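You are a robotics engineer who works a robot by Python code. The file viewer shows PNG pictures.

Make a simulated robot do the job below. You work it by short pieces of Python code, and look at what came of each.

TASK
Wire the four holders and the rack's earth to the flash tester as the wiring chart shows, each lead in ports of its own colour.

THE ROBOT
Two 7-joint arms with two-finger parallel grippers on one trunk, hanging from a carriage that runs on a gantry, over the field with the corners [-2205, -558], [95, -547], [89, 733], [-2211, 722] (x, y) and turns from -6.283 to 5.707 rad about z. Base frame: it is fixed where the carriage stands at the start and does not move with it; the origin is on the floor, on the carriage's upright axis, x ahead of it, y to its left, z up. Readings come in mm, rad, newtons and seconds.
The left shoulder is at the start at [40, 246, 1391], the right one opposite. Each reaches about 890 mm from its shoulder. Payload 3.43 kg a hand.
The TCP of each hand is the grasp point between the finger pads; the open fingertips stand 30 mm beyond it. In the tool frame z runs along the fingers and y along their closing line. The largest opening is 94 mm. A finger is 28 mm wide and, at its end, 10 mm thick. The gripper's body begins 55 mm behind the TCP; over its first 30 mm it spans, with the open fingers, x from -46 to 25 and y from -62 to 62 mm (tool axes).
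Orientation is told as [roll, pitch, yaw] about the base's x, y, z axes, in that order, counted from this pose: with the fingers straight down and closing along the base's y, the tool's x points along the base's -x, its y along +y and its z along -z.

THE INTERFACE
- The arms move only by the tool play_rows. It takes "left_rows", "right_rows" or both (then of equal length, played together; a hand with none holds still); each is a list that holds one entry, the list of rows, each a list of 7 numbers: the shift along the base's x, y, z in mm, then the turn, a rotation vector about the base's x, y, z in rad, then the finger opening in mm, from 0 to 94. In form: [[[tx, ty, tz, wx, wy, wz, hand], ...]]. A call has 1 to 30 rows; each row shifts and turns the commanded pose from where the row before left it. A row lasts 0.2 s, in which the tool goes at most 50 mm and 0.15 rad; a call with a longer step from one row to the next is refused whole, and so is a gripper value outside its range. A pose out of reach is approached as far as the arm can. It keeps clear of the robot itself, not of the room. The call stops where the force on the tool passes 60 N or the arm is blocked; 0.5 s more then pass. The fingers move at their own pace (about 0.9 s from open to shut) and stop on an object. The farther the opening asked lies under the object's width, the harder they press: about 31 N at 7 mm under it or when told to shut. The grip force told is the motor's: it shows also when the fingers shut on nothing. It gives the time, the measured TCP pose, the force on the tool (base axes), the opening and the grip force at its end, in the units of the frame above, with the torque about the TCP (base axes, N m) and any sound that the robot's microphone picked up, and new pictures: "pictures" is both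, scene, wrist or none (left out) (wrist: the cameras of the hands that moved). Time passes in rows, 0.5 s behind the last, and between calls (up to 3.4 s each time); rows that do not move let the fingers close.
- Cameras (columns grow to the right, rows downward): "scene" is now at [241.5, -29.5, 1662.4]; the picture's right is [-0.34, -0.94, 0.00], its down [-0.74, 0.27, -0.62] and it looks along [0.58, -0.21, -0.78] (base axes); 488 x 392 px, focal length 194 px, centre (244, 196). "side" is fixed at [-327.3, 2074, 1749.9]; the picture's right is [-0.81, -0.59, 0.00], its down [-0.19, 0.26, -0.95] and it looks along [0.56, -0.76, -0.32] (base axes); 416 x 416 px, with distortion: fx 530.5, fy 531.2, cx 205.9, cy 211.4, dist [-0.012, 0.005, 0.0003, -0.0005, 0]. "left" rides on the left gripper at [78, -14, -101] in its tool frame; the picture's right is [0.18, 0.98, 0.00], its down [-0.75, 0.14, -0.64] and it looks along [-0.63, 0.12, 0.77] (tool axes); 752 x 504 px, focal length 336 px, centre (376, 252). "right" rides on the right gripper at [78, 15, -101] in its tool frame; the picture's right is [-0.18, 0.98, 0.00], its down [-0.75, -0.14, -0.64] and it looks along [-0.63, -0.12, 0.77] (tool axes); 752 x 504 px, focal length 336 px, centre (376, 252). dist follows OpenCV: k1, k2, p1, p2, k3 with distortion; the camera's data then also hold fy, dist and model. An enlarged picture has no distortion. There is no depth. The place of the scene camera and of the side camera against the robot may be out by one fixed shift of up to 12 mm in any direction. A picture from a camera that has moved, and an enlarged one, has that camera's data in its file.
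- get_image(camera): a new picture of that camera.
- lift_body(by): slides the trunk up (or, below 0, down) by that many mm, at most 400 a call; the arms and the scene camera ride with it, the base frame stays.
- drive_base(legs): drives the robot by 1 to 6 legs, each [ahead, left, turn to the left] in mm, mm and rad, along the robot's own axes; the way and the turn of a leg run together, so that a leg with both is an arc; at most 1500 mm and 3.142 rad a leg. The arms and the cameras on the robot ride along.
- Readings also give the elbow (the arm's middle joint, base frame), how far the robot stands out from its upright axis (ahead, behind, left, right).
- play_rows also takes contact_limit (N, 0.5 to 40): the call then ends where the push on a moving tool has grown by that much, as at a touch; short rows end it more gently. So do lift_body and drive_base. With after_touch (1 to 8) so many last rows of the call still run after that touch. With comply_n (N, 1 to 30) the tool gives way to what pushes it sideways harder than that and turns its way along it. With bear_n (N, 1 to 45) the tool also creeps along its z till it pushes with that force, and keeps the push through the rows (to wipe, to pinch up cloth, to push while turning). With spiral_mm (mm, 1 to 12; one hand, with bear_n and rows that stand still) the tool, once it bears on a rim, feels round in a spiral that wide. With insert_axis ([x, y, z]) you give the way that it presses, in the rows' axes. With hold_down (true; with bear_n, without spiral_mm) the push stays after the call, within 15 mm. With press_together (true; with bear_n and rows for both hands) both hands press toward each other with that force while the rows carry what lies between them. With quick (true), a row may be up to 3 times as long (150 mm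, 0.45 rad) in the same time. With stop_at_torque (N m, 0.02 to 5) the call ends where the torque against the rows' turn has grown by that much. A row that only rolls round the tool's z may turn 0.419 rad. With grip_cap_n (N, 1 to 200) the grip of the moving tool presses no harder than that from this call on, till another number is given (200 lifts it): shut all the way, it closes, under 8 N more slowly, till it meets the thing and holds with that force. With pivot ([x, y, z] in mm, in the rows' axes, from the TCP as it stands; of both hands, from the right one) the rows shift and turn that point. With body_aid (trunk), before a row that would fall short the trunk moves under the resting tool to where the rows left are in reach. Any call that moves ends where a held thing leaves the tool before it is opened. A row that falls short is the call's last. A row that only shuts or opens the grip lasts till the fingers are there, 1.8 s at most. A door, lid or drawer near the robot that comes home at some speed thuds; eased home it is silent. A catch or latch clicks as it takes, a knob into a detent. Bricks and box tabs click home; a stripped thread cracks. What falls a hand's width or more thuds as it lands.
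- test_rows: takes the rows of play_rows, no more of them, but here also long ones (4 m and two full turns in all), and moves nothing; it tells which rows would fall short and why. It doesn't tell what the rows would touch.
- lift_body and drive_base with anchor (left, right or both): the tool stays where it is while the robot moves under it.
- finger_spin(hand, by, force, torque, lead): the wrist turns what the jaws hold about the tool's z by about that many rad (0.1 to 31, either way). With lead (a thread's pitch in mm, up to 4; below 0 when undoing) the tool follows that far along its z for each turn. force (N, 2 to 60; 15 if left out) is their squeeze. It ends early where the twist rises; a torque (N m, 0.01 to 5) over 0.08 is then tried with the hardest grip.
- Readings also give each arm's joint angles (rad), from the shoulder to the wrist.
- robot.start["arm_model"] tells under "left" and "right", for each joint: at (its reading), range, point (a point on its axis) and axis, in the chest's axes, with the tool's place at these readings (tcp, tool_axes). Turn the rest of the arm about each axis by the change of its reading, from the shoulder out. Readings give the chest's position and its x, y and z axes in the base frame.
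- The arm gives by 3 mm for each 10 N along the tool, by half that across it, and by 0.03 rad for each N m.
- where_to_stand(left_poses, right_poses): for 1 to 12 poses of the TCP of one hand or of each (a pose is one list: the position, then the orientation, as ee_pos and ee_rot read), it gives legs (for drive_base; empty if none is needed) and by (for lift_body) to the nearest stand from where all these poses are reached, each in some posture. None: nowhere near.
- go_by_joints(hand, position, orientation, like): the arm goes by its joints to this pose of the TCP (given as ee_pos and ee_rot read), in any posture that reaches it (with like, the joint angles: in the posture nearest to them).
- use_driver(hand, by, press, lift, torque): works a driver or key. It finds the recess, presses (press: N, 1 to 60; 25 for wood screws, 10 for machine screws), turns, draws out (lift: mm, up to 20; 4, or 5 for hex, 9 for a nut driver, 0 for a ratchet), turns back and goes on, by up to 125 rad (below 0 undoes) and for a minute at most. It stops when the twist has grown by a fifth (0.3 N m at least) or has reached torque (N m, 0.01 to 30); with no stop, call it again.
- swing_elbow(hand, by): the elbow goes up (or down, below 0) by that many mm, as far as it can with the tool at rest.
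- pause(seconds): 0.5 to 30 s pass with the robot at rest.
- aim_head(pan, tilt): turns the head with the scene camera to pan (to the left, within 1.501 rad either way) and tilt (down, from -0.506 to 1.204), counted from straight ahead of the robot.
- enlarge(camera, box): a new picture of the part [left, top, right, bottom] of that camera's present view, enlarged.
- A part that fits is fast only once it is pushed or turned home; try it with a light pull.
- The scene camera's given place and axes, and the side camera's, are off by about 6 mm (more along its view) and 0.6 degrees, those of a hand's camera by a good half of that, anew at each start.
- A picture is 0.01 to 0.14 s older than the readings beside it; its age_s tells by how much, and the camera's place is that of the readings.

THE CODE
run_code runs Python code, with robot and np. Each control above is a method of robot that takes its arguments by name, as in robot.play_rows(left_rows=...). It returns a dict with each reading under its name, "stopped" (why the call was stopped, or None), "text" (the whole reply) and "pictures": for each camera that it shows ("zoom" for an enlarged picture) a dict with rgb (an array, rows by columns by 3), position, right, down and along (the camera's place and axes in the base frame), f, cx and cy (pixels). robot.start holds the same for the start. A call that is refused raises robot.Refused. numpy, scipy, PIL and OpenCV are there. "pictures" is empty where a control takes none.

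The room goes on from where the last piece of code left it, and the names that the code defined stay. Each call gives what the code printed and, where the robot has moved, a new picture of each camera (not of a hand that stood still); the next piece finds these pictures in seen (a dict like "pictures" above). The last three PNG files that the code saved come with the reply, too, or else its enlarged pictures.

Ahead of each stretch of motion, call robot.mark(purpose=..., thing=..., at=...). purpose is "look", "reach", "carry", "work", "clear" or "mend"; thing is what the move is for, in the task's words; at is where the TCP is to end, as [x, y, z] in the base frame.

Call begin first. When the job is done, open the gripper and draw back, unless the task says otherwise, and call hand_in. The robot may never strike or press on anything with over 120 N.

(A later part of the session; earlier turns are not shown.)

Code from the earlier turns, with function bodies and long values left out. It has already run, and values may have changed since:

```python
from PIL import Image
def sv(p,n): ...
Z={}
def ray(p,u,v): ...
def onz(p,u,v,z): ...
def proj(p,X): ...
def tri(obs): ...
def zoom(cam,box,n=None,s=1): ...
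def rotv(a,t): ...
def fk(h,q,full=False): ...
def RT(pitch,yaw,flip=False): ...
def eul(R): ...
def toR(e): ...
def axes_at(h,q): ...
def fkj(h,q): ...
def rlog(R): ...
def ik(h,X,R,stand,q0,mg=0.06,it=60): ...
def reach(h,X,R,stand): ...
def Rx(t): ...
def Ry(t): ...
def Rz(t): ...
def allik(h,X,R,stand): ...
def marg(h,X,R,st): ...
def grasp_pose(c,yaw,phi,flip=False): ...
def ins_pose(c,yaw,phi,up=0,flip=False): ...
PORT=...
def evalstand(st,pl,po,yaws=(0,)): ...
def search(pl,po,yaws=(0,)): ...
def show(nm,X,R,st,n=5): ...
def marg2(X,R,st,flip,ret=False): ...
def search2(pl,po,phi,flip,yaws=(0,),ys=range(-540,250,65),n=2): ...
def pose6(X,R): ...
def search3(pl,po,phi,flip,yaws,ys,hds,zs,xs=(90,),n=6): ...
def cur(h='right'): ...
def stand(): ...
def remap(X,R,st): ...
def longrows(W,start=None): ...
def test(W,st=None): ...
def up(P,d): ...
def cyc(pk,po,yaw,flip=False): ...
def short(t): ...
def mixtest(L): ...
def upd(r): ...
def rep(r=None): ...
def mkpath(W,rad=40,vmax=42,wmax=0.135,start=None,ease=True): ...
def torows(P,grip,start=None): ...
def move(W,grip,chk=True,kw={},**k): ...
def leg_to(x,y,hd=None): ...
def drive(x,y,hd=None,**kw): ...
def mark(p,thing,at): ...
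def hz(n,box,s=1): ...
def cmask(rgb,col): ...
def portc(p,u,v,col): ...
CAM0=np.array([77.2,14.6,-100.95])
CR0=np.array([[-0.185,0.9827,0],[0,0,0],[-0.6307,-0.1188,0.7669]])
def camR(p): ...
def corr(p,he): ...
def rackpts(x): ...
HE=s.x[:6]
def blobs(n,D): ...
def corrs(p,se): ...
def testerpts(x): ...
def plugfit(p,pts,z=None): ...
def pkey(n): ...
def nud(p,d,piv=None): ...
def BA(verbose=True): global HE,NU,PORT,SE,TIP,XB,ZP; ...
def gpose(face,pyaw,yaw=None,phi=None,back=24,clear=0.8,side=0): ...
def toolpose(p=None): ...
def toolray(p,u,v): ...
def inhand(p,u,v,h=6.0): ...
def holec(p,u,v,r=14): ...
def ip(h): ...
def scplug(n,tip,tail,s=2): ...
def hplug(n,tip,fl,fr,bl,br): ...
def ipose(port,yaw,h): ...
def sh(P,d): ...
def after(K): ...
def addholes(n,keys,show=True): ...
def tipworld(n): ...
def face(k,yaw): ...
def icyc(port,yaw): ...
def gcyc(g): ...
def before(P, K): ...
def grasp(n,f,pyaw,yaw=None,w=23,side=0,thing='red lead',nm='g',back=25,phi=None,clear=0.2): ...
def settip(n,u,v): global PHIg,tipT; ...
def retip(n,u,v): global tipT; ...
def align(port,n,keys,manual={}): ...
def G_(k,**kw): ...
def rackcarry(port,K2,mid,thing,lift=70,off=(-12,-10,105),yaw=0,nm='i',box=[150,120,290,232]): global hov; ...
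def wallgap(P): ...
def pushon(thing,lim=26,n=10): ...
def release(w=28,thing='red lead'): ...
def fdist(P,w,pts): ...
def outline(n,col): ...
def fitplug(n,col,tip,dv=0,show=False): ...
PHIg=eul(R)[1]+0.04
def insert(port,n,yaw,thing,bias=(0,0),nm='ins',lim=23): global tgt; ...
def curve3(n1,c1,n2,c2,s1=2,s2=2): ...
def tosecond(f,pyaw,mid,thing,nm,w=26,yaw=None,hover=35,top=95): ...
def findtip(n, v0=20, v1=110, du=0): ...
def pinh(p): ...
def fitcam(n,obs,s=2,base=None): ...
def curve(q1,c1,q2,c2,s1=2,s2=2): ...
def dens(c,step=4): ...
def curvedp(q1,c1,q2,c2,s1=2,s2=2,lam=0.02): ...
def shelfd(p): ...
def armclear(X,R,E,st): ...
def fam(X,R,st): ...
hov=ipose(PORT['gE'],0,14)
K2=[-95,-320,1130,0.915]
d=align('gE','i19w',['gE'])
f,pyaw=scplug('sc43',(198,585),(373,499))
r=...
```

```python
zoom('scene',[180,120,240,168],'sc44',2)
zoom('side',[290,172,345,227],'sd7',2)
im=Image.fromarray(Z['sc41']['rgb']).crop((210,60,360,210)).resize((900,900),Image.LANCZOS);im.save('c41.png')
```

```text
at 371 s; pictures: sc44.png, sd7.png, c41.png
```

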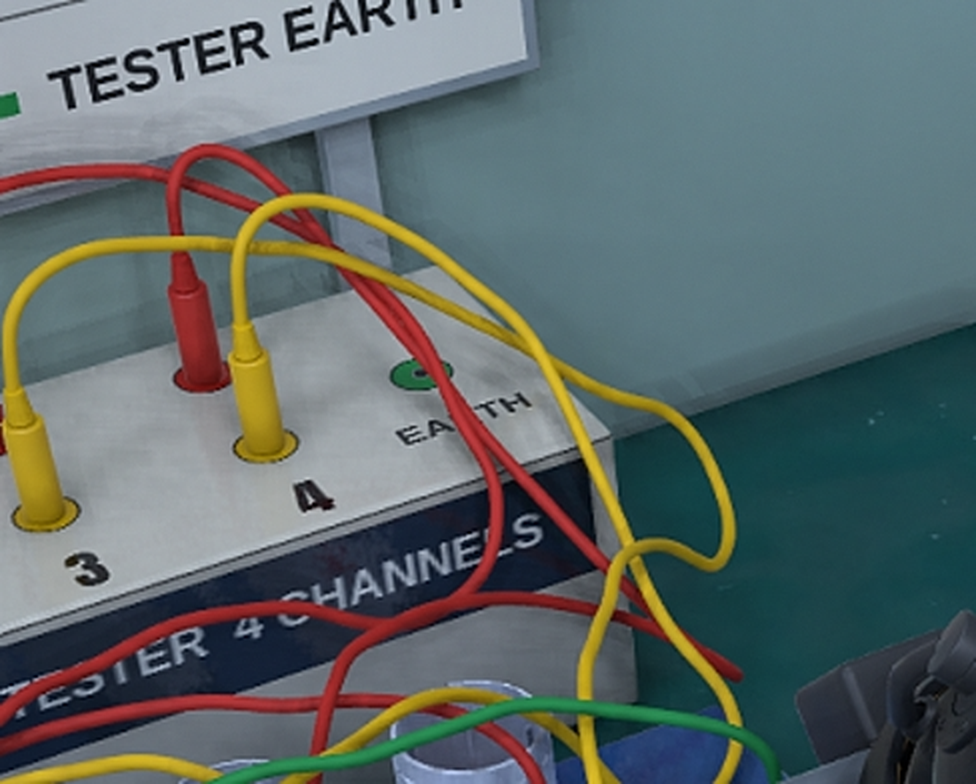

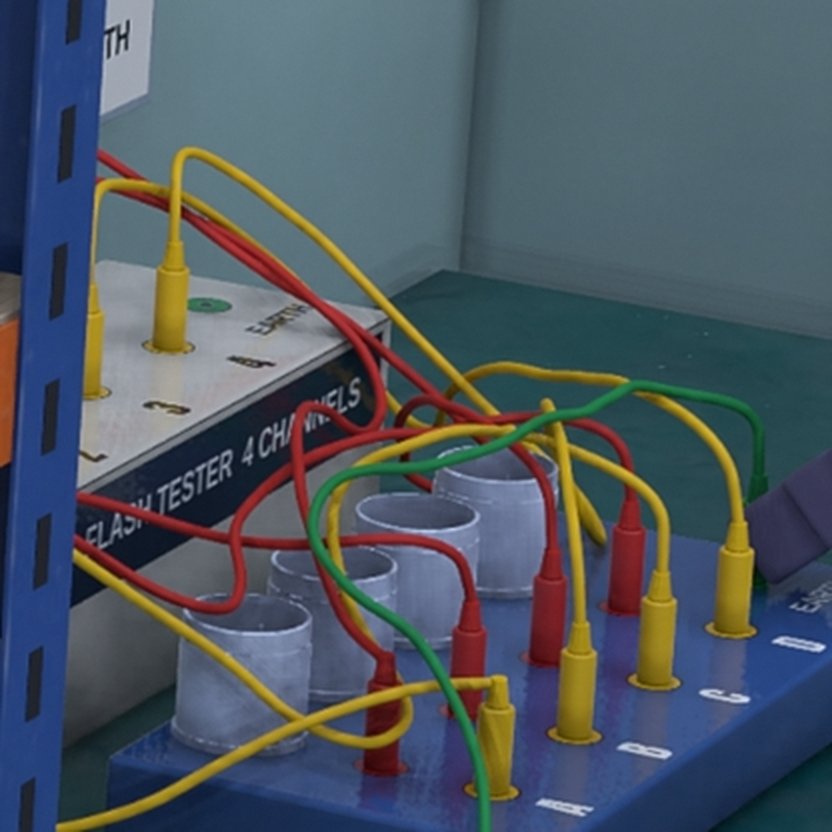

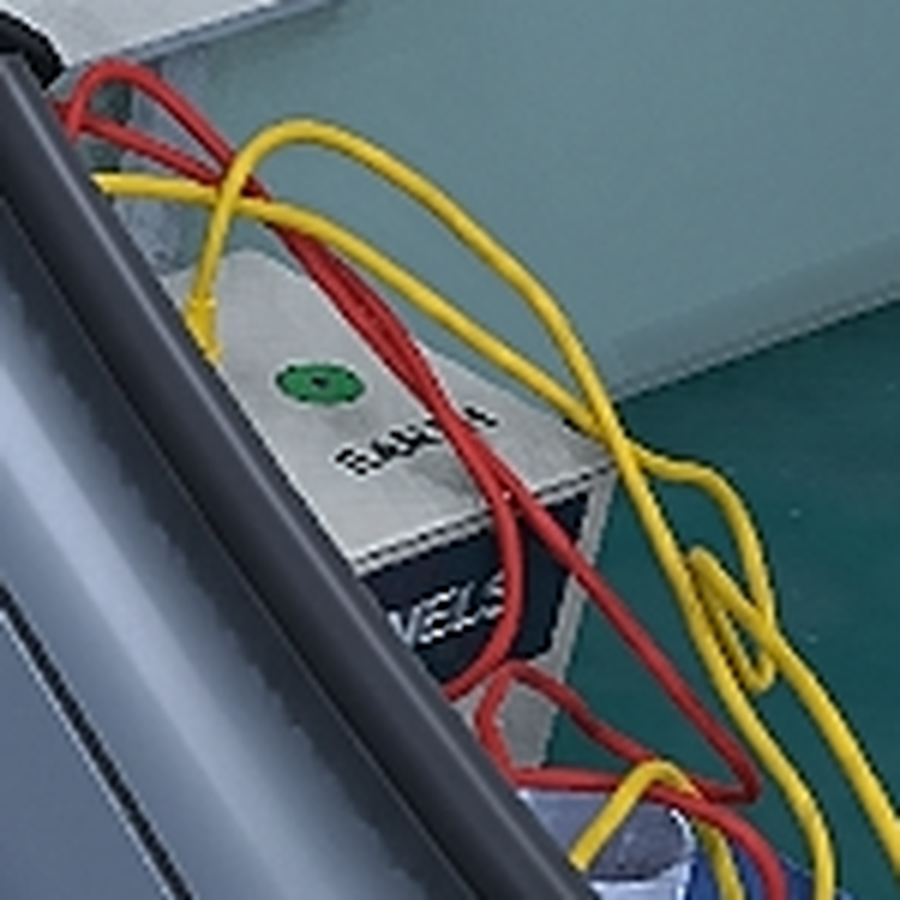

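```python
qs=fitcam('sd7',{'gT':(208,305),'y4':(169,346),'yB':(575,737),'yC':(654,683),'yD':(730,630),'yA':(491,792)})
qc=fitcam('sc44',{'gT':(420,374),'y4':(266,445),'y3':(46,513),'r4':(202,378)},base=corrs(Z['sc44'],SE))
CAB={}
CAB['y4']=curvedp(qc,[(243,322),(237,275),(248,228),(275,205),(315,202),(370,219),(430,252),(480,290),(520,325),(560,385),(600,480),(635,560),(670,628),(720,690)],qs,[(174,240),(177,190),(181,160),(195,153),(240,176),(290,214),(330,250),(380,300),(440,360),(495,412),(530,440)])
CAB['y3']=curvedp(qc,[(16,385),(10,330),(30,282),(80,252),(150,243),(240,246),(320,256),(400,285),(480,322),(560,366),(610,394),(660,408)],qs,[(94,283),(96,220),(103,190),(130,186),(175,196),(220,222),(270,255),(305,288),(350,340),(388,392),(420,424)])
CAB['rr']=curvedp(qc,[(285,205),(320,238),(360,280),(400,323),(435,372),(462,420),(500,455),(560,520),(620,585)],qs,[(100,165),(150,195),(200,222),(250,254),(300,289),(350,327),(400,365),(460,412)])
for k,v in CAB.items(): print(k);print(v[::2])
```

```text
[-0.6  0.  -0.2 -0.1 -0.4 -0.5  0.3 -0.   1.   1.  -0.1 -0.4] [-0.3  0.4  0.9 -4.7  6.3 -4.4]
[-0.   0.  -0.5  0.2 -0.4  0.6  1.  -0.8] [-0.7  1.1 -0.2  0.6  0.3 -2.1]
y4
[[ 893.1 -503.7  939.     0.4]
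 [ 890.5 -503.1  948.9    0. ]
 [ 893.6 -505.3  955.3    0.8]
 [ 897.  -509.5  961.8    0.4]
 [ 897.1 -515.4  966.9    0.2]
 [ 900.4 -524.5  966.     1.4]
 [ 901.1 -533.   964.3    0.2]
 [ 896.6 -539.3  962.5    0.4]
 [ 895.3 -546.2  958.4    0. ]
 [ 893.9 -552.7  953.8    0.6]
 [ 891.1 -558.5  948.9    0.2]
 [ 886.7 -563.3  944.3    0.4]
 [ 882.1 -567.7  939.7    0.4]
 [ 877.6 -572.   934.9    0.6]
 [ 874.3 -576.6  929.9    0.6]
 [ 869.6 -580.1  924.6    0.6]
 [ 863.3 -582.   919.2    0.4]
 [ 857.5 -583.1  914.2    0.6]
 [ 850.4 -583.1  909.1    0. ]
 [ 843.  -582.5  904.2    0.2]
 [ 835.6 -581.7  899.4    0.6]
 [ 829.  -581.   894.8    0.4]
 [ 821.6 -580.3  890.     0. ]
 [ 814.3 -579.8  885.2    0.4]
 [ 807.8 -579.6  880.6    0.6]
 [ 800.4 -579.3  875.9    0.2]
 [ 792.9 -579.1  871.5    0. ]
 [ 785.3 -579.3  867.2    0.2]
 [ 782.  -581.4  863.1    4.8]
 [ 781.1 -585.1  858.9   12.4]]
y3
[[ 888.2 -434.9  942.7    0.2]
 [ 889.  -435.3  950.3    0.6]
 [ 892.  -438.   956.8    0.6]
 [ 895.5 -442.7  962.5    0.2]
 [ 898.6 -449.2  965.8    0.6]
 [ 899.5 -456.6  968.2    0.4]
 [ 902.7 -465.4  966.8    1.6]
 [ 907.2 -474.5  963.9    1.4]
 [ 911.3 -483.6  960.6    0.4]
 [ 910.1 -491.2  959.5    0.2]
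 [ 908.4 -498.7  957.9    0.2]
 [ 907.1 -506.3  955.9    0.2]
 [ 906.1 -514.   953.5    0. ]
 [ 905.4 -521.9  950.7    0.2]
 [ 904.7 -529.7  947.4    0.4]
 [ 903.8 -537.2  943.7    0.2]
 [ 902.7 -544.4  939.6    0.4]
 [ 900.2 -551.   935.4    0.2]
 [ 897.4 -557.4  931.1    0.2]
 [ 894.7 -563.8  926.8    0.2]
 [ 891.9 -570.2  922.4    0.4]
 [ 889.3 -576.5  917.7    0.6]
 [ 885.9 -582.6  912.5    0.6]
 [ 883.9 -589.2  906.9    0.4]
 [ 882.  -595.7  901.1    0.2]
 [ 880.1 -602.3  895.2    0. ]
 [ 878.7 -609.5  889.1    0. ]
 [ 878.9 -618.   883.2    0.6]]
rr
[[ 931.6 -535.2  949.     0.2]
 [ 925.7 -538.5  945.1    0.4]
 [ 918.  -540.8  941.5    0.4]
 [ 910.1 -542.9  938.1    0.6]
 [ 902.4 -545.   934.5    0.6]
 [ 894.9 -547.2  930.6    0.4]
 [ 887.6 -549.3  926.5    0. ]
 [ 880.  -550.7  922.5    0.2]
 [ 872.  -551.2  918.5    0.2]
 [ 863.6 -550.8  914.6    0.2]
 [ 855.8 -551.3  910.5    0. ]
 [ 850.5 -554.4  905.9    0.4]
 [ 845.6 -558.3  901.1    0.4]
 [ 839.2 -561.3  896.4    0.4]
 [ 833.5 -563.9  891.9    0.4]
 [ 826.6 -565.8  887.3    0.2]
 [ 820.7 -568.1  882.8    0.6]
 [ 814.1 -570.5  878.1    0. ]
 [ 808.9 -573.8  873.2    0.4]]
at 371 s; pictures: none, as the robot has not moved
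```

```python
zoom('scene',[100,190,190,262],'sc45',2)
print('diff',np.abs(Z['sc45']['rgb'].astype(float)-Z['sc43']['rgb'])[240:310,90:200].mean())
X,R=cur();Wb=(X-42*R[:,2]+[0,0,45],R)
for K,yaw in (([20,300,1128,0.92],-1.3),([40,260,1128,0.92],-1.25),([40,220,1128,0.92],-1.2),([20,220,1128,1.1],-1.25),([20,180,1128,1.1],-1.2),([-20,150,1128,1.25],-1.2),([50,300,1128,1.0],-1.35)):
    g2=gpose(f,pyaw,yaw,back=25);pre=before(up(g2,170),K)
    print(K,yaw,pre[0],mixtest([(Wb,stand()),(pre,stand())]+[(p,K) for p in [up(g2,35),g2,up(g2,100)]]))
for yaw in (0,0.3,0.5,0.7,0.9):
  for st in ([60,-400,1128,0.92],[70,-470,1128,0.92],[80,-520,1128,0.92],[80,-520,1128,0.7]):
    P=ipose(PORT['gT'],yaw,-14);Qs,E,m=fam(*P,st)
    if len(m): i=m.argmax();print(yaw,st,'%.2f'%m[i],np.round(Qs[i],1),np.round(E[i]),'min elbow y',E[:,1].min().round())
    else: print(yaw,st,'none')
q=seen['left'] if 'left' in seen else None
```

```text
diff 13.635670995670996
[20, 300, 1128, 0.92] -1.3 [ 501.2 -744.8 1001.3] ok
[40, 260, 1128, 0.92] -1.25 [ 481.8 -704.7 1001.3] ok
[40, 220, 1128, 0.92] -1.2 [ 482.3 -664.5 1001.3] ok
[20, 220, 1128, 1.1] -1.25 [ 430.7 -765.7 1001.3] ok
[20, 180, 1128, 1.1] -1.2 [ 438.5 -726.2 1001.3] ok
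[-20, 150, 1128, 1.25] -1.2 [ 419.6 -785.8 1001.3] ok
[50, 300, 1128, 1.0] -1.35 [ 435.  -788.6 1001.3] ok
0 [60, -400, 1128, 0.92] 0.60 [ 0.8  1.9 -1.1  1.8 -0.8 -0.4  2.4] [ 502. -762. 1208.] min elbow y -776.0
0 [70, -470, 1128, 0.92] 0.48 [ 0.8  1.8 -0.9  1.8 -1.  -0.6  2.5] [ 546. -807. 1173.] min elbow y -811.0
0 [80, -520, 1128, 0.92] 0.35 [ 0.2  1.7 -0.3  1.8 -1.1 -0.6  2.7] [ 581. -823. 1180.] min elbow y -827.0
0 [80, -520, 1128, 0.7] 0.23 [-0.9  2.   0.7  1.7 -1.  -0.5  2.7] [ 574. -808. 1213.] min elbow y -814.0
0.3 [60, -400, 1128, 0.92] 0.58 [ 1.4  2.  -1.5  1.8 -0.7 -0.3  1.9] [ 472. -797. 1149.] min elbow y -797.0
0.3 [70, -470, 1128, 0.92] 0.67 [ 1.1  1.9 -1.2  1.8 -0.7 -0.3  2.1] [ 515. -838. 1176.] min elbow y -838.0
0.3 [80, -520, 1128, 0.92] 0.64 [ 0.9  1.8 -1.1  1.9 -0.8 -0.4  2.2] [ 549. -865. 1171.] min elbow y -865.0
0.3 [80, -520, 1128, 0.7] 0.54 [-0.6  2.   0.3  1.7 -0.6 -0.3  2.4] [ 550. -841. 1236.] min elbow y -869.0
0.5 [60, -400, 1128, 0.92] 0.56 [ 1.4  2.  -1.5  1.7 -0.7 -0.   1.7] [ 466. -801. 1152.] min elbow y -801.0
0.5 [70, -470, 1128, 0.92] 0.65 [ 1.4  1.9 -1.5  1.8 -0.7 -0.2  1.8] [ 502. -853. 1141.] min elbow y -853.0
0.5 [80, -520, 1128, 0.92] 0.68 [ 1.4  1.8 -1.4  1.8 -0.8 -0.3  1.9] [ 534. -884. 1142.] min elbow y -884.0
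0.5 [80, -520, 1128, 0.7] 0.60 [-0.5  1.9  0.3  1.7 -0.5 -0.2  2.1] [ 540. -871. 1210.] min elbow y -883.0
0.7 [60, -400, 1128, 0.92] 0.57 [ 1.4  2.  -1.5  1.6 -0.7  0.2  1.5] [ 470. -799. 1150.] min elbow y -799.0
0.7 [70, -470, 1128, 0.92] 0.65 [ 1.4  1.9 -1.5  1.7 -0.7  0.   1.6] [ 500. -854. 1142.] min elbow y -854.0
0.7 [80, -520, 1128, 0.92] 0.71 [ 1.3  1.9 -1.4  1.8 -0.7 -0.1  1.7] [ 528. -889. 1148.] min elbow y -889.0
0.7 [80, -520, 1128, 0.7] 0.67 [-0.5  1.9  0.2  1.7 -0.4  0.   1.9] [ 535. -879. 1208.] min elbow y -891.0
0.9 [60, -400, 1128, 0.92] 0.61 [ 1.4  2.  -1.5  1.5 -0.7  0.4  1.3] [ 482. -790. 1152.] min elbow y -790.0
0.9 [70, -470, 1128, 0.92] 0.67 [ 1.4  1.9 -1.5  1.6 -0.7  0.2  1.4] [ 507. -849. 1143.] min elbow y -849.0
0.9 [80, -520, 1128, 0.92] 0.72 [ 1.3  1.8 -1.4  1.7 -0.7  0.2  1.5] [ 531. -887. 1147.] min elbow y -887.0
0.9 [80, -520, 1128, 0.7] 0.63 [-0.5  1.8  0.2  1.6 -0.4  0.2  1.7] [ 536. -881. 1199.] min elbow y -890.0
at 371 s; pictures: scene, side, sc45.png
```

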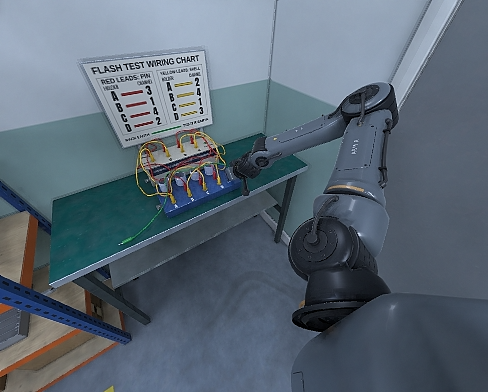

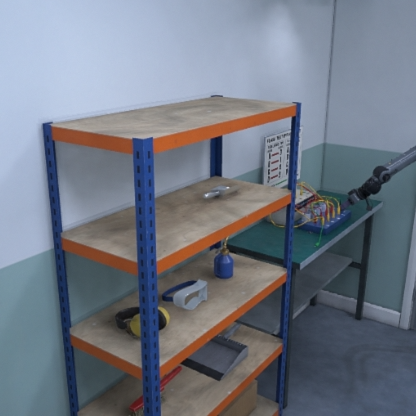

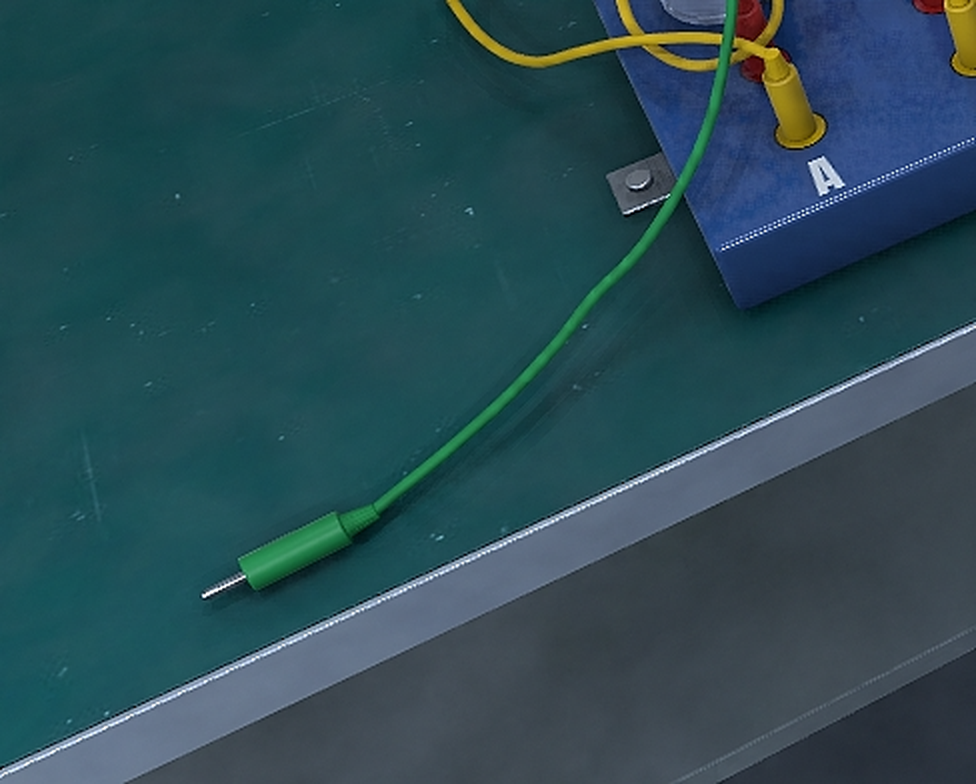

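```python
p=robot.get_image(camera='left')['pictures']['left']
q=dict(p);q['position']=p['position']+[142,470,0]
print([np.round(onz(q,u,v,0)) for u,v in [(461,220),(710,275),(284,216),(620,60)]])
f,pyaw=scplug('sc45',(202,597),(378,509));print(f,pyaw)
K=[40,260,1128,0.92];g2=gpose(f,pyaw,-1.27,back=25);X,R=cur()
print(mixtest([((X-42*R[:,2]+[0,0,45],R),stand()),(before(up(g2,160),K),stand())]+[(p,K) for p in [up(g2,35),g2,up(g2,100)]]))
```

```text
[array([  34., 1376.,    0.]), array([-795., 2101.,   -0.]), array([ 589., 1075.,    0.]), array([-494., 1075.,    0.])]
[605.1 -87.9 806.5] -1.4959140240893631
ok
at 371 s; pictures: scene, side
```

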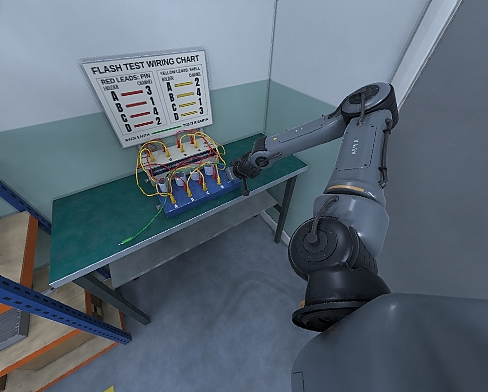

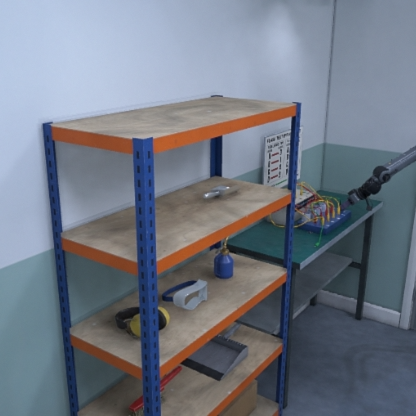

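```python
release(24,'green earth lead');X,R=cur()
mark('reach','green earth lead',g2[0])
move([(X-42*R[:,2]+[0,0,45],R),before(up(g2,150),K)],32,rad=30)
zoom('scene',[100,190,190,262],'sc46',2)
r=drive(K[0],K[1],K[3])
hz('h5',[250,100,510,320]);zoom('side',[285,190,355,260],'sd8',2);
```

```text
t 375.6 pos [ 475.1 -706.2  982.8] rot [0.001, 0.767, -1.269] F [0.8, -0.2, -0.4] w 32.3 0.1 stop None
   q [0.616, 2.262, -1.545, 1.321, -1.306, 1.471, 2.702] elb [281.6, -698.1, 1284.1] base [-95.9, -324.1, 0.919] [-93.9, -321.7, 1127.0]
    {"right joints allow a turn about the tool's z of": [0.349, -6.283]}
t 379.0 pos [ 607.9 -122.1  982.4] rot [0.0, 0.763, -1.27] F [-0.5, 0.6, -0.5] w 32.3 0.1 stop None
   q [0.613, 2.262, -1.545, 1.321, -1.304, 1.473, 2.702] elb [415.4, -116.0, 1284.4] base [38.9, 263.7, 0.923] [38.0, 259.1, 1129.1]
at 379 s; pictures: scene, right, left, side, sc46.png, h5.png, sd8.png
```

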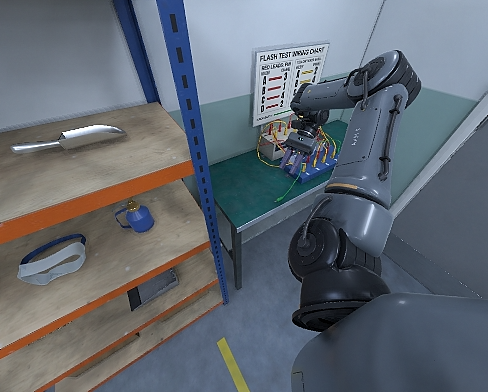

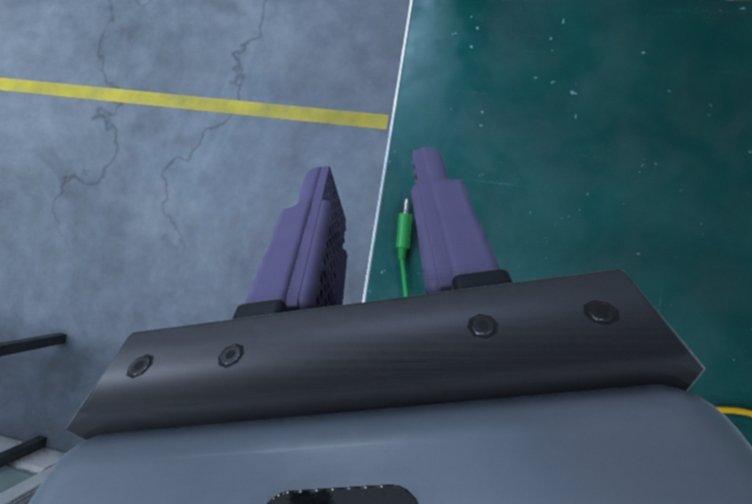

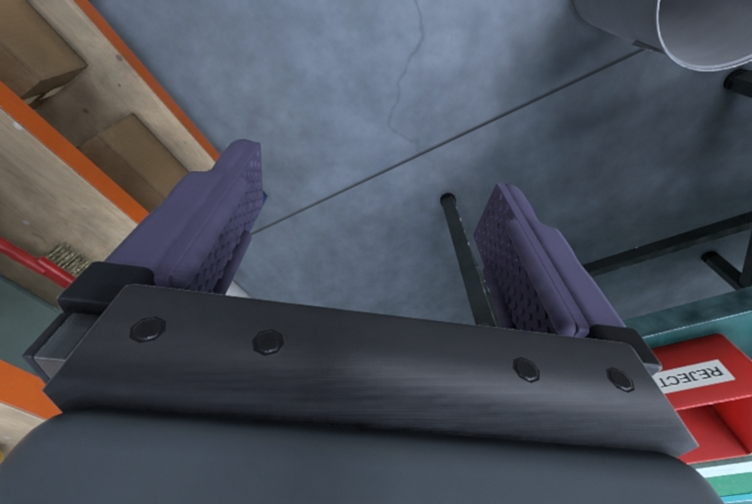

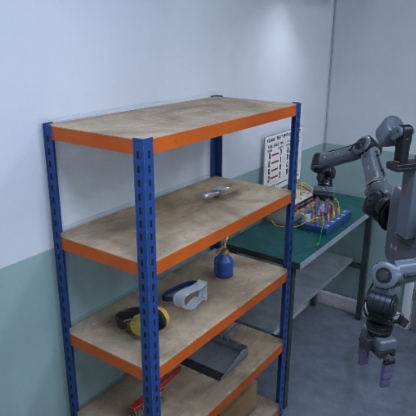

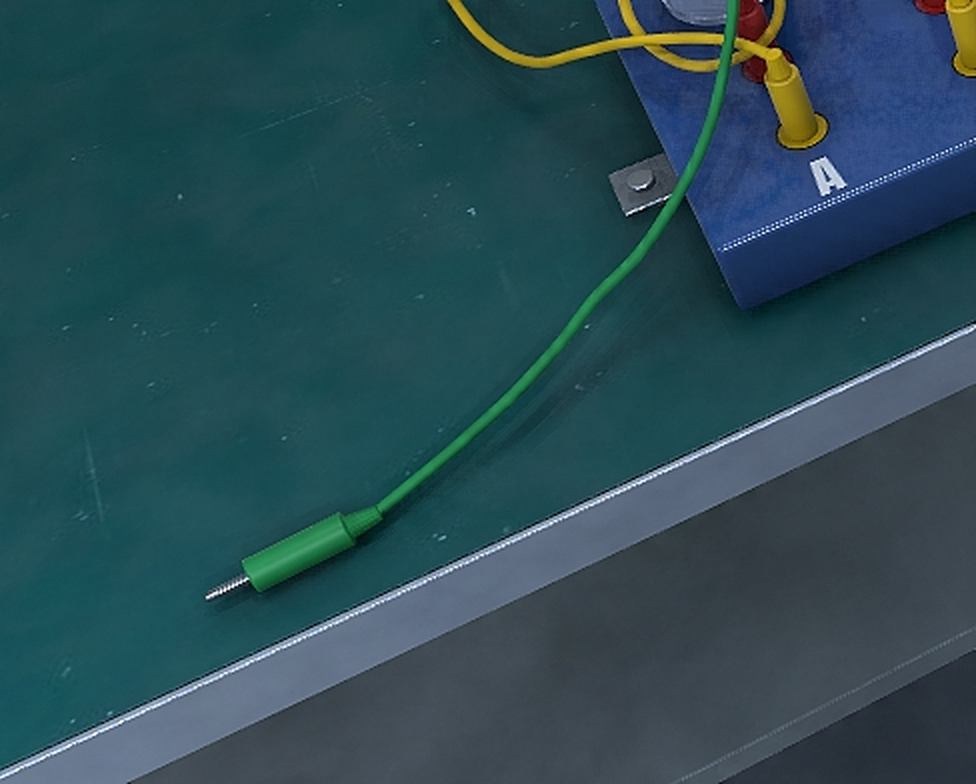

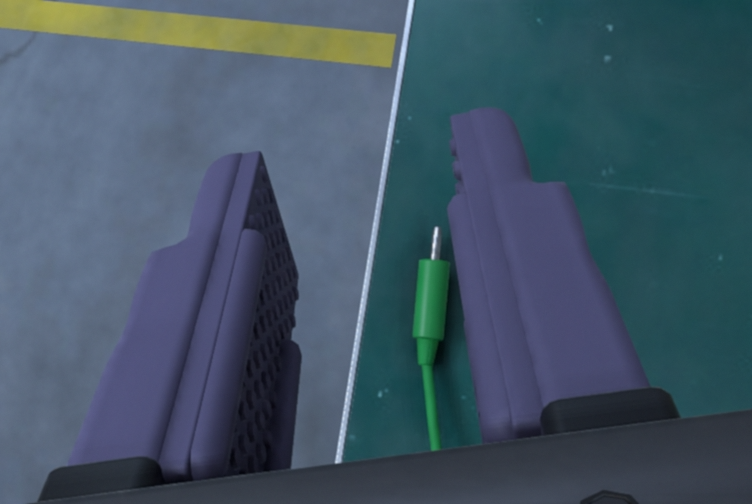

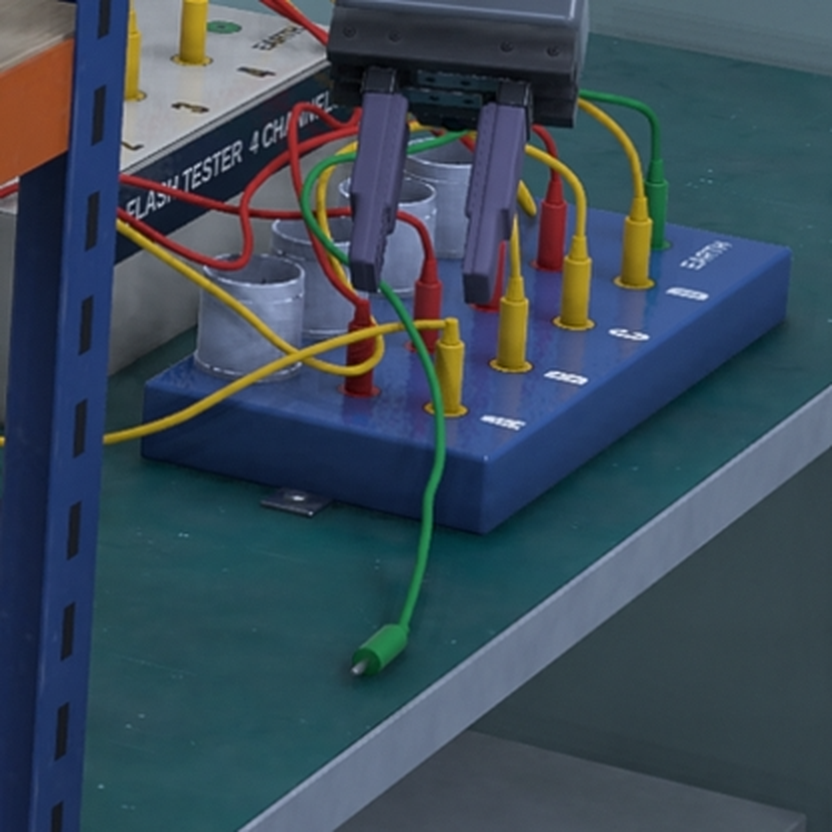

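```python
f,pyaw=hplug('h5',(437,226),(418,261),(449,262),(413,337),(444,339))
qs=fitcam('sd8',{'gT':(222,27),'y4':(192,61),'yB':(511,367),'yC':(573,324),'yD':(633,284),'yA':(446,409),'rA':(358,390)})
cg=curvedp(corrs(Z['sc46'],SE),[(380,510),(440,460),(520,388),(595,298),(645,245),(690,170),(718,100),(733,10)],qs,[(403,625),(418,575),(428,500),(440,455),(438,400),(420,345),(385,290),(345,255),(315,225)])
print(cg[::4])
g2=gpose(f,pyaw,-1.27,back=25);X,R=g2
for zt in (-55,-85,-130): print([np.round(X+R@[-46,yy,zt]) for yy in (-50,0,50)])
print(test([up(g2,35),g2]))
```

```text
pin 13.9 body 29.7 dia 12.0 yaw -1.489 [604.9 -88.7 806.5]
[-0.2  0.4 -0.3 -0.6 -0.1 -0.4  0.4  0.2  0.7  0.1 -0.4  0.2 -0.   0. ] [-0.1  0.6  0.2 -4.6  5.3 -4.8]
[[ 606.7 -128.7  807.     0.2]
 [ 610.2 -144.3  810.8    0.2]
 [ 615.5 -160.1  812.8    0. ]
 [ 621.7 -175.8  814.9    0. ]
 [ 627.8 -191.5  820.6    0.4]
 [ 633.9 -207.1  826.8    0.2]
 [ 638.2 -223.5  834.2    0.2]
 [ 643.6 -239.7  840.5    0.6]
 [ 651.1 -254.6  850.1    0.2]
 [ 661.5 -268.5  859.3    0.6]
 [ 673.8 -281.1  868.2    0.2]
 [ 688.4 -291.6  878.     0. ]]
[array([ 583., -207.,  840.]), array([ 631., -192.,  840.]), array([ 679., -177.,  840.])]
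[array([ 590., -227.,  862.]), array([ 637., -212.,  862.]), array([ 685., -197.,  862.])]
[array([ 599., -257.,  894.]), array([ 647., -242.,  894.]), array([ 694., -227.,  894.])]
every row is in reach
at 379 s; pictures: scene, side
```

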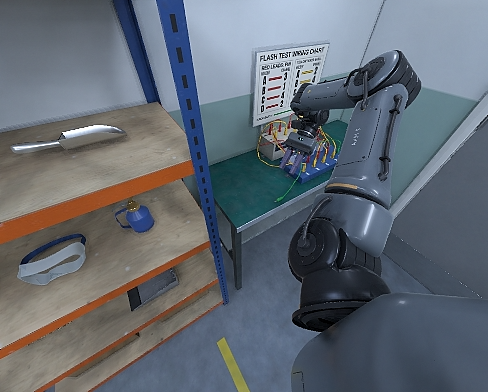

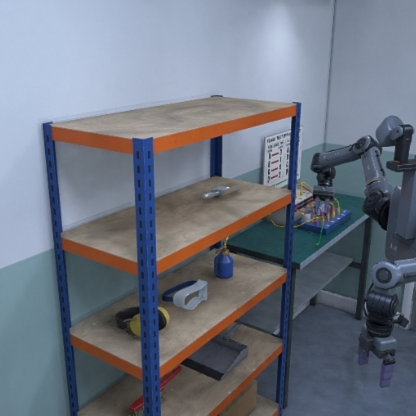

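```python
mark('reach','green earth lead',g2[0])
move([up(g2,60),up(g2,33)],30,rad=15,vmax=38)
hz('h6',[270,100,490,270]);
```

```text
t 380.5 pos [ 610.3 -124.4  864.8] rot [-0.002, 0.768, -1.268] F [-0.6, -0.3, -1.0] w 30.1 0.1 stop None
   q [1.0, 2.121, -1.817, 1.255, -1.189, 1.244, 2.803] elb [420.7, -142.8, 1202.7] base [39.1, 264.1, 0.923] [38.9, 261.6, 1129.3]
    {"right joints allow a turn about the tool's z of": [0.349, -6.283]}
at 380 s; pictures: scene, right, side, h6.png
```

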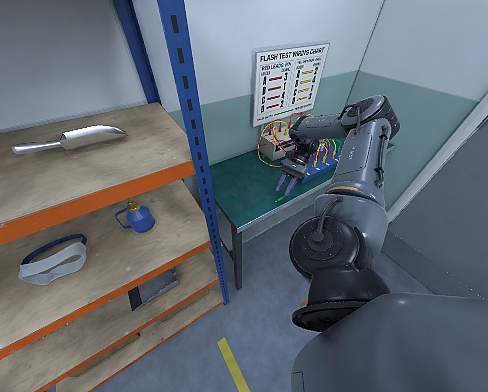

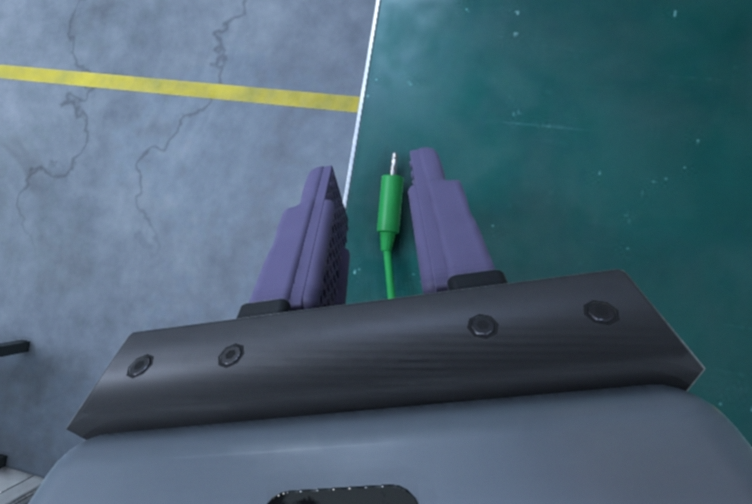

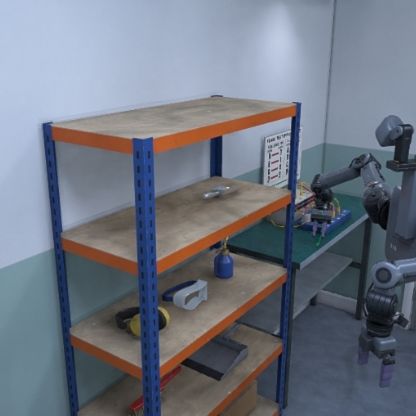

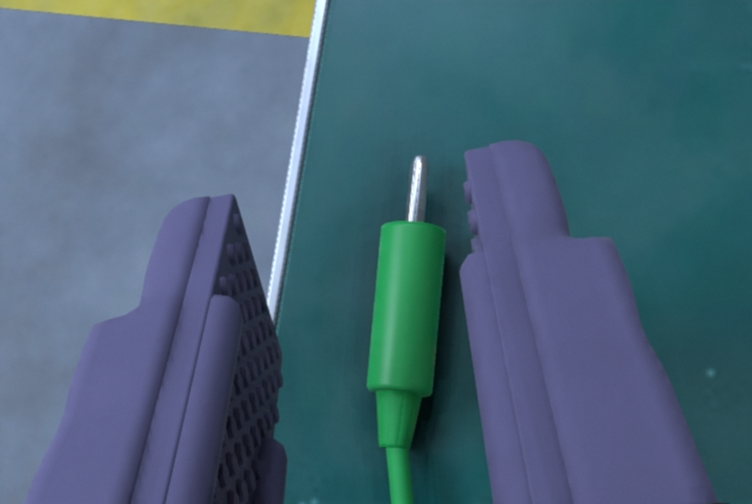

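```python
f,pyaw=hplug('h6',(419,155),(381,225),(446,230),(366,388),(432,393))
yw=None
for yaw in (-1.42,-1.37,-1.32,-1.27):
    g2=gpose(f,pyaw,yaw,back=25);t=test([up(g2,15),g2,up(g2,80)]);print(yaw,t[:90])
    if 'every' in t and yw is None: yw=yaw
yw=max(yw+0.03,-1.39);print(yw)
grasp('h6',f,pyaw,yaw=yw,w=28,nm='g',clear=0.3,thing='green earth lead')
print(findtip('g'))
```

```text
pin 13.4 body 29.8 dia 11.9 yaw -1.492 [604.7 -88.9 806.5]
-1.42 every row is in reach
-1.37 every row is in reach
-1.32 every row is in reach
-1.27 every row is in reach
-1.39
t 382.5 pos [ 608.1 -123.8  831.4] rot [-0.001, 0.77, -1.391] F [0.6, 1.1, -0.4] w 28.4 0.0 stop None
   q [1.239, 2.166, -1.932, 1.262, -1.159, 1.122, 2.934] elb [399.3, -163.6, 1172.6] base [39.1, 264.1, 0.923] [38.8, 261.6, 1129.3]
    {"right joints allow a turn about the tool's z of": [0.175, -6.283]}
corner [ 606.1 -113.1  800.1]
t 383.3 pos [ 608.2 -123.8  831.3] rot [-0.001, 0.77, -1.391] F [-0.3, 0.4, -0.5] w 10.5 31.1 stop None
   q [1.239, 2.166, -1.932, 1.262, -1.159, 1.122, 2.934] elb [399.3, -163.6, 1172.6] base [39.1, 264.1, 0.923] [38.9, 261.6, 1129.3]
    {'left_mean force': [-0.29, -0.51, -0.06], 'right_mean force': [0.15, -0.18, 0.17], "right joints allow a turn about the tool's z of": [0.175, -6.283]}
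corner [ 606.5 -113.3  800.8]
(np.float64(350.14018691588785), np.int64(47))
at 383 s; pictures: scene, right, side, g.png
```

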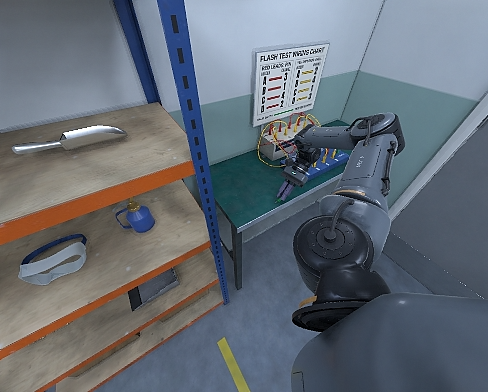

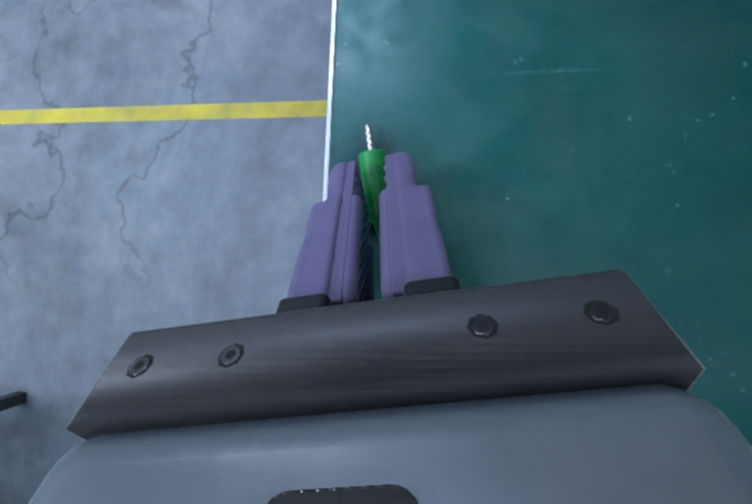

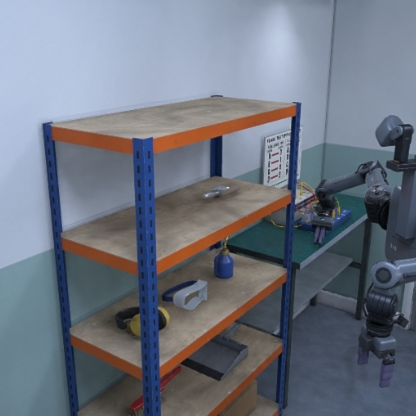

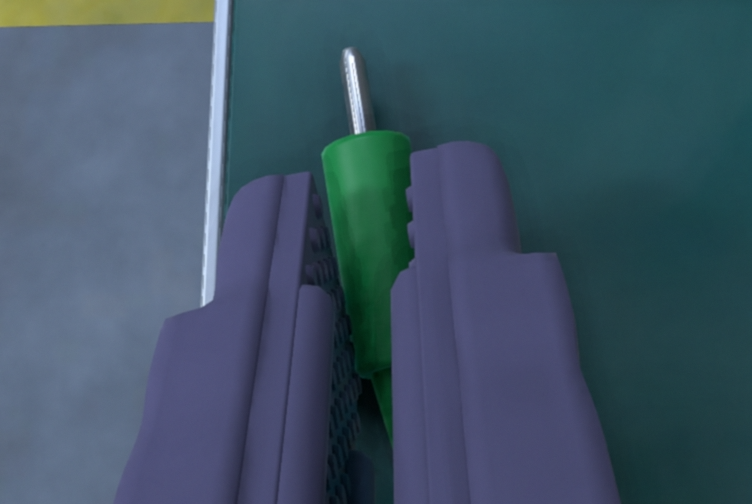

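```python
hz('gz',[335,118,415,230])
p=corr(Z['g'],HE)
A=onz(p,321,153,ZP);B=onz(p,411,141,ZP);T_=onz(p,350,47,ZP);Cc=onz(p,358,377,ZP)
print('dia',np.linalg.norm(A-B),'pin',np.linalg.norm(T_-(A+B)/2),'body',np.linalg.norm(A-Cc),'yaw',np.arctan2(*(Cc-A)[1::-1]),np.arctan2(*((A+B)/2-T_)[1::-1]))
zoom('side',[295,222,335,262],'sd9',2);zoom('scene',[265,180,305,212],'sc47',2);
```

```text
dia 12.156536644500433 pin 13.948637901319872 body 30.71206139535914 yaw -1.3634548435946283 -1.373840102906097
at 383 s; pictures: gz.png, sd9.png, sc47.png
```

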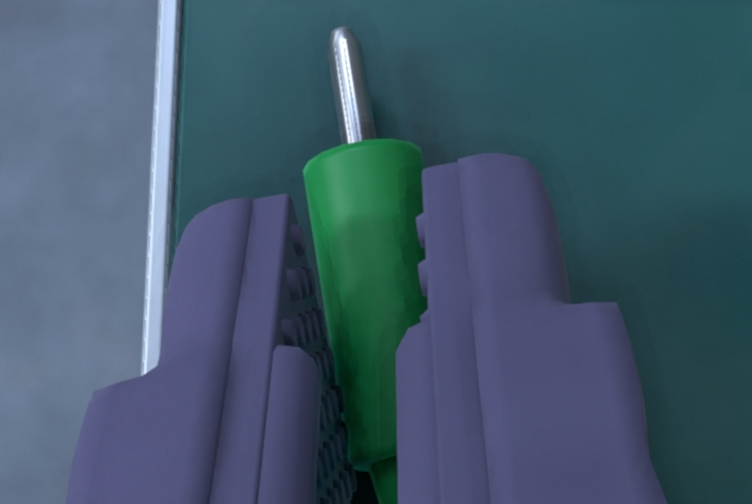

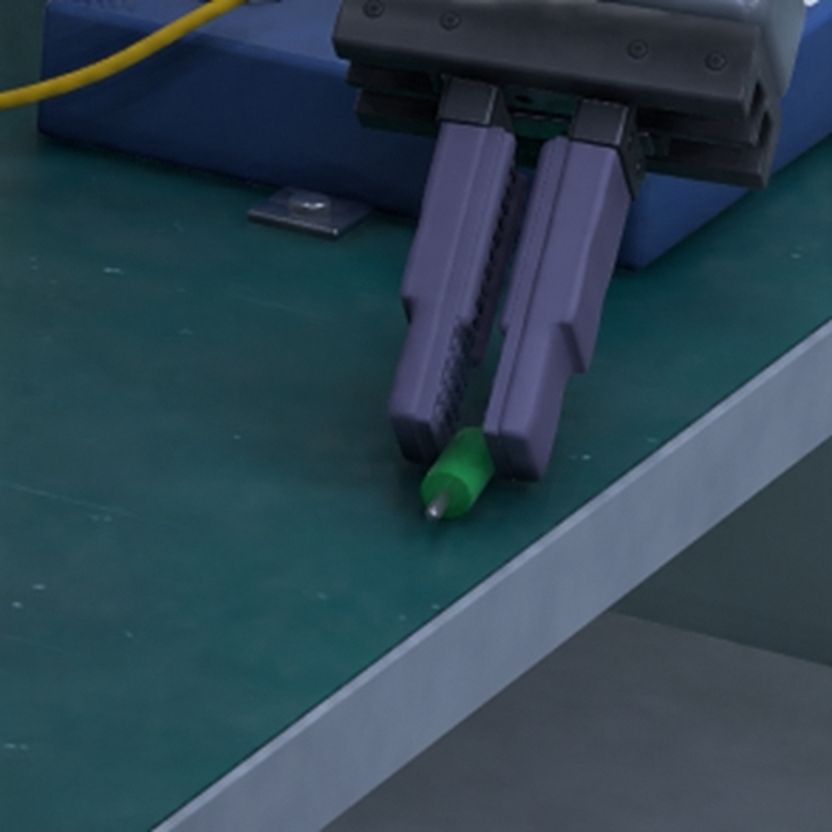

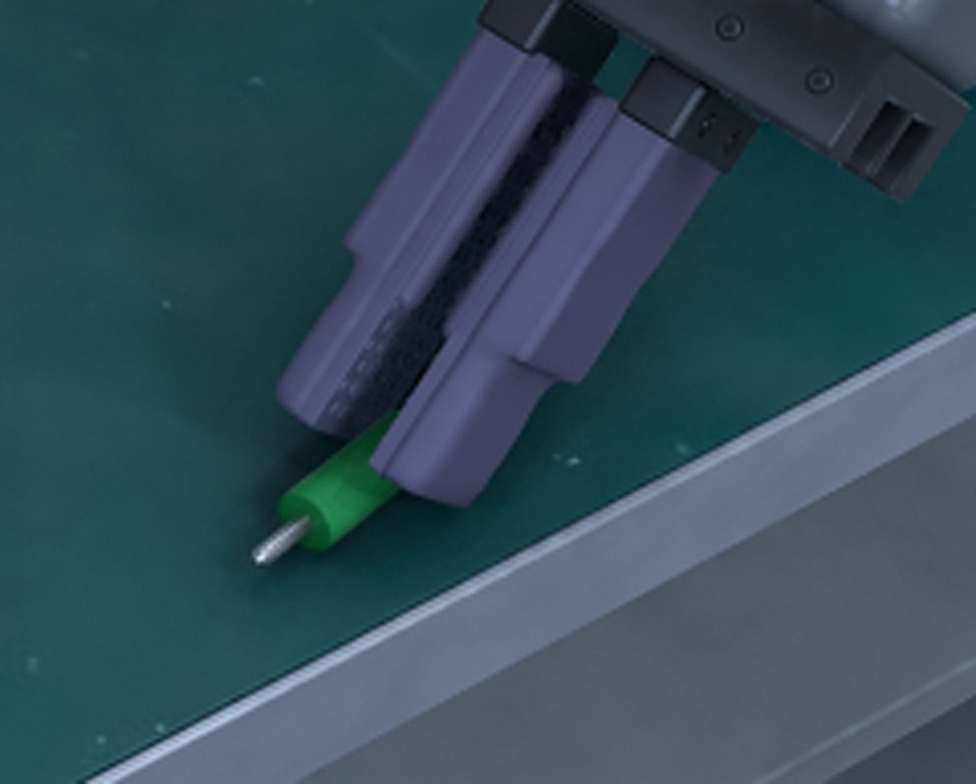

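```python
pg=Z['g'];ph=corr(pg,HE);q=corrs(Z['sc47'],SE)
T=camR(pg)@CR0;Xc=pg['position']-T@CAM0
def tt(a,b):
    P,e=tri([(ph,*a),(q,b[0]/2,b[1]/2)]);return np.r_[T.T@(P-Xc),P[2],sum(e)]
print('tip',tt((350,48),(255,561)))
print('face centre',tt((365,147),(305,519)))
print('finger -y inner upper corner',tt((311,173),(368,463)))
print('finger +y inner upper corner',tt((412,153),(311,418)))
print('finger -y step',tt((163,319),(526,361)))
print('finger +y step',tt((556,253),(345,244)))
settip('g',*findtip('g'))
print(fitplug('g','g',(350,47),show=True))
```

```text
tip [ 19.1  -1.2  53.7 807.6   1.2]
face centre [  9.4  -0.9  44.  807.8   1. ]
finger -y inner upper corner [ 13.6  -6.6  29.4 821.3   1.2]
finger +y inner upper corner [ 14.4   6.   28.4 822.5   0.6]
finger -y step [ 14.1 -20.6   0.2 842.7   1.2]
finger +y step [ 13.8  19.1   0.3 842.3   1.8]
tipT [19.3 -0.6 54.3] h 5.7 phi 0.769
g face [10.2 -0.3 42.6] phi 0.773 yaw 0.001 tip [20.  -0.3 52.2] rms 0.57 43
[10.2 -0.3 42.6  0.8  0. ]
at 383 s; pictures: fit.png
```

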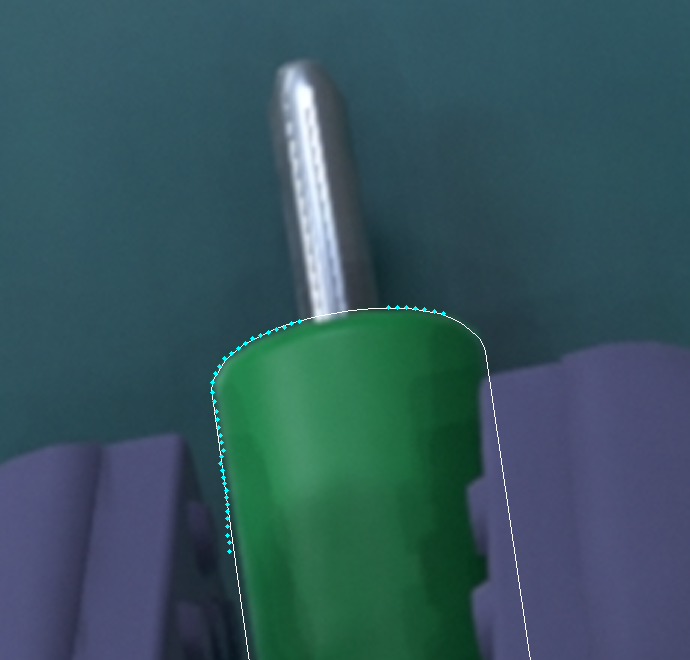

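```python
tipT=np.array([19.3,-0.7,54.0])
YW=1.1;dirv=np.array([np.cos(YW),np.sin(YW),0]);lat=np.array([-np.sin(YW),np.cos(YW),0])
X,R=cur();seat=ipose(PORT['gT'],YW,-14);hov=sh(ipose(PORT['gT'],YW,14),-13*lat)
pre=(np.array([735,-150,1035.]),RT(PHIg-np.pi/2,0.0))
W=[(X+[5,-5,70],R),(np.array([675,-150,990.]),RT(0.1,-0.8)),pre]
for K2 in ([70,-230,1129,0.923],[70,-260,1129,0.923],[70,-300,1129,0.923],[85,-260,1129,0.923]):
    s0=stand();post=(pre[0]+np.array(K2[:3])-s0[:3],pre[1])
    W2=[sh(hov,-35*dirv+[0,0,70]),up(hov,25),hov,seat,up(seat,-14),sh(seat,-45*dirv+[0,0,50])]
    Qs,E,m=fam(*seat,K2)
    print(K2,post[0],mixtest([(p,s0) for p in W]+[(p,K2) for p in W2]),m.max() if len(m) else None,Qs[m.argmax()] if len(m) else None)
Xs,Rs=hov
print(hov[0],'max x of body',max((Xs+Rs@np.array([a,b,c],float))[0] for a in(-46,25) for b in(-62,62) for c in(-55,-85,-130)),'cam',Xs+Rs@[78,15,-101])
```

```text
[70, -230, 1129, 0.923] [ 766.1 -641.6 1034.7] ok 0.6089728209646088 [ 0.9  2.  -1.6  1.  -0.2  1.1  1.3]
[70, -260, 1129, 0.923] [ 766.1 -671.6 1034.7] ok 0.6211171264450087 [ 0.5  1.9 -1.6  1.   0.7  1.   2. ]
[70, -300, 1129, 0.923] [ 766.1 -711.6 1034.7] ok 0.6325775536030429 [ 1.2  1.9 -1.5  1.1 -0.8  0.8  0.9]
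[85, -260, 1129, 0.923] [ 781.1 -671.6 1034.7] ok 0.5997088361496241 [ 1.2  2.  -1.5  1.  -0.9  0.9  0.8]
[ 903.5 -586.9  964.7] max x of body 955.2867916611308 cam [ 832.6 -693.1  978.9]
at 383 s; pictures: scene, side
```

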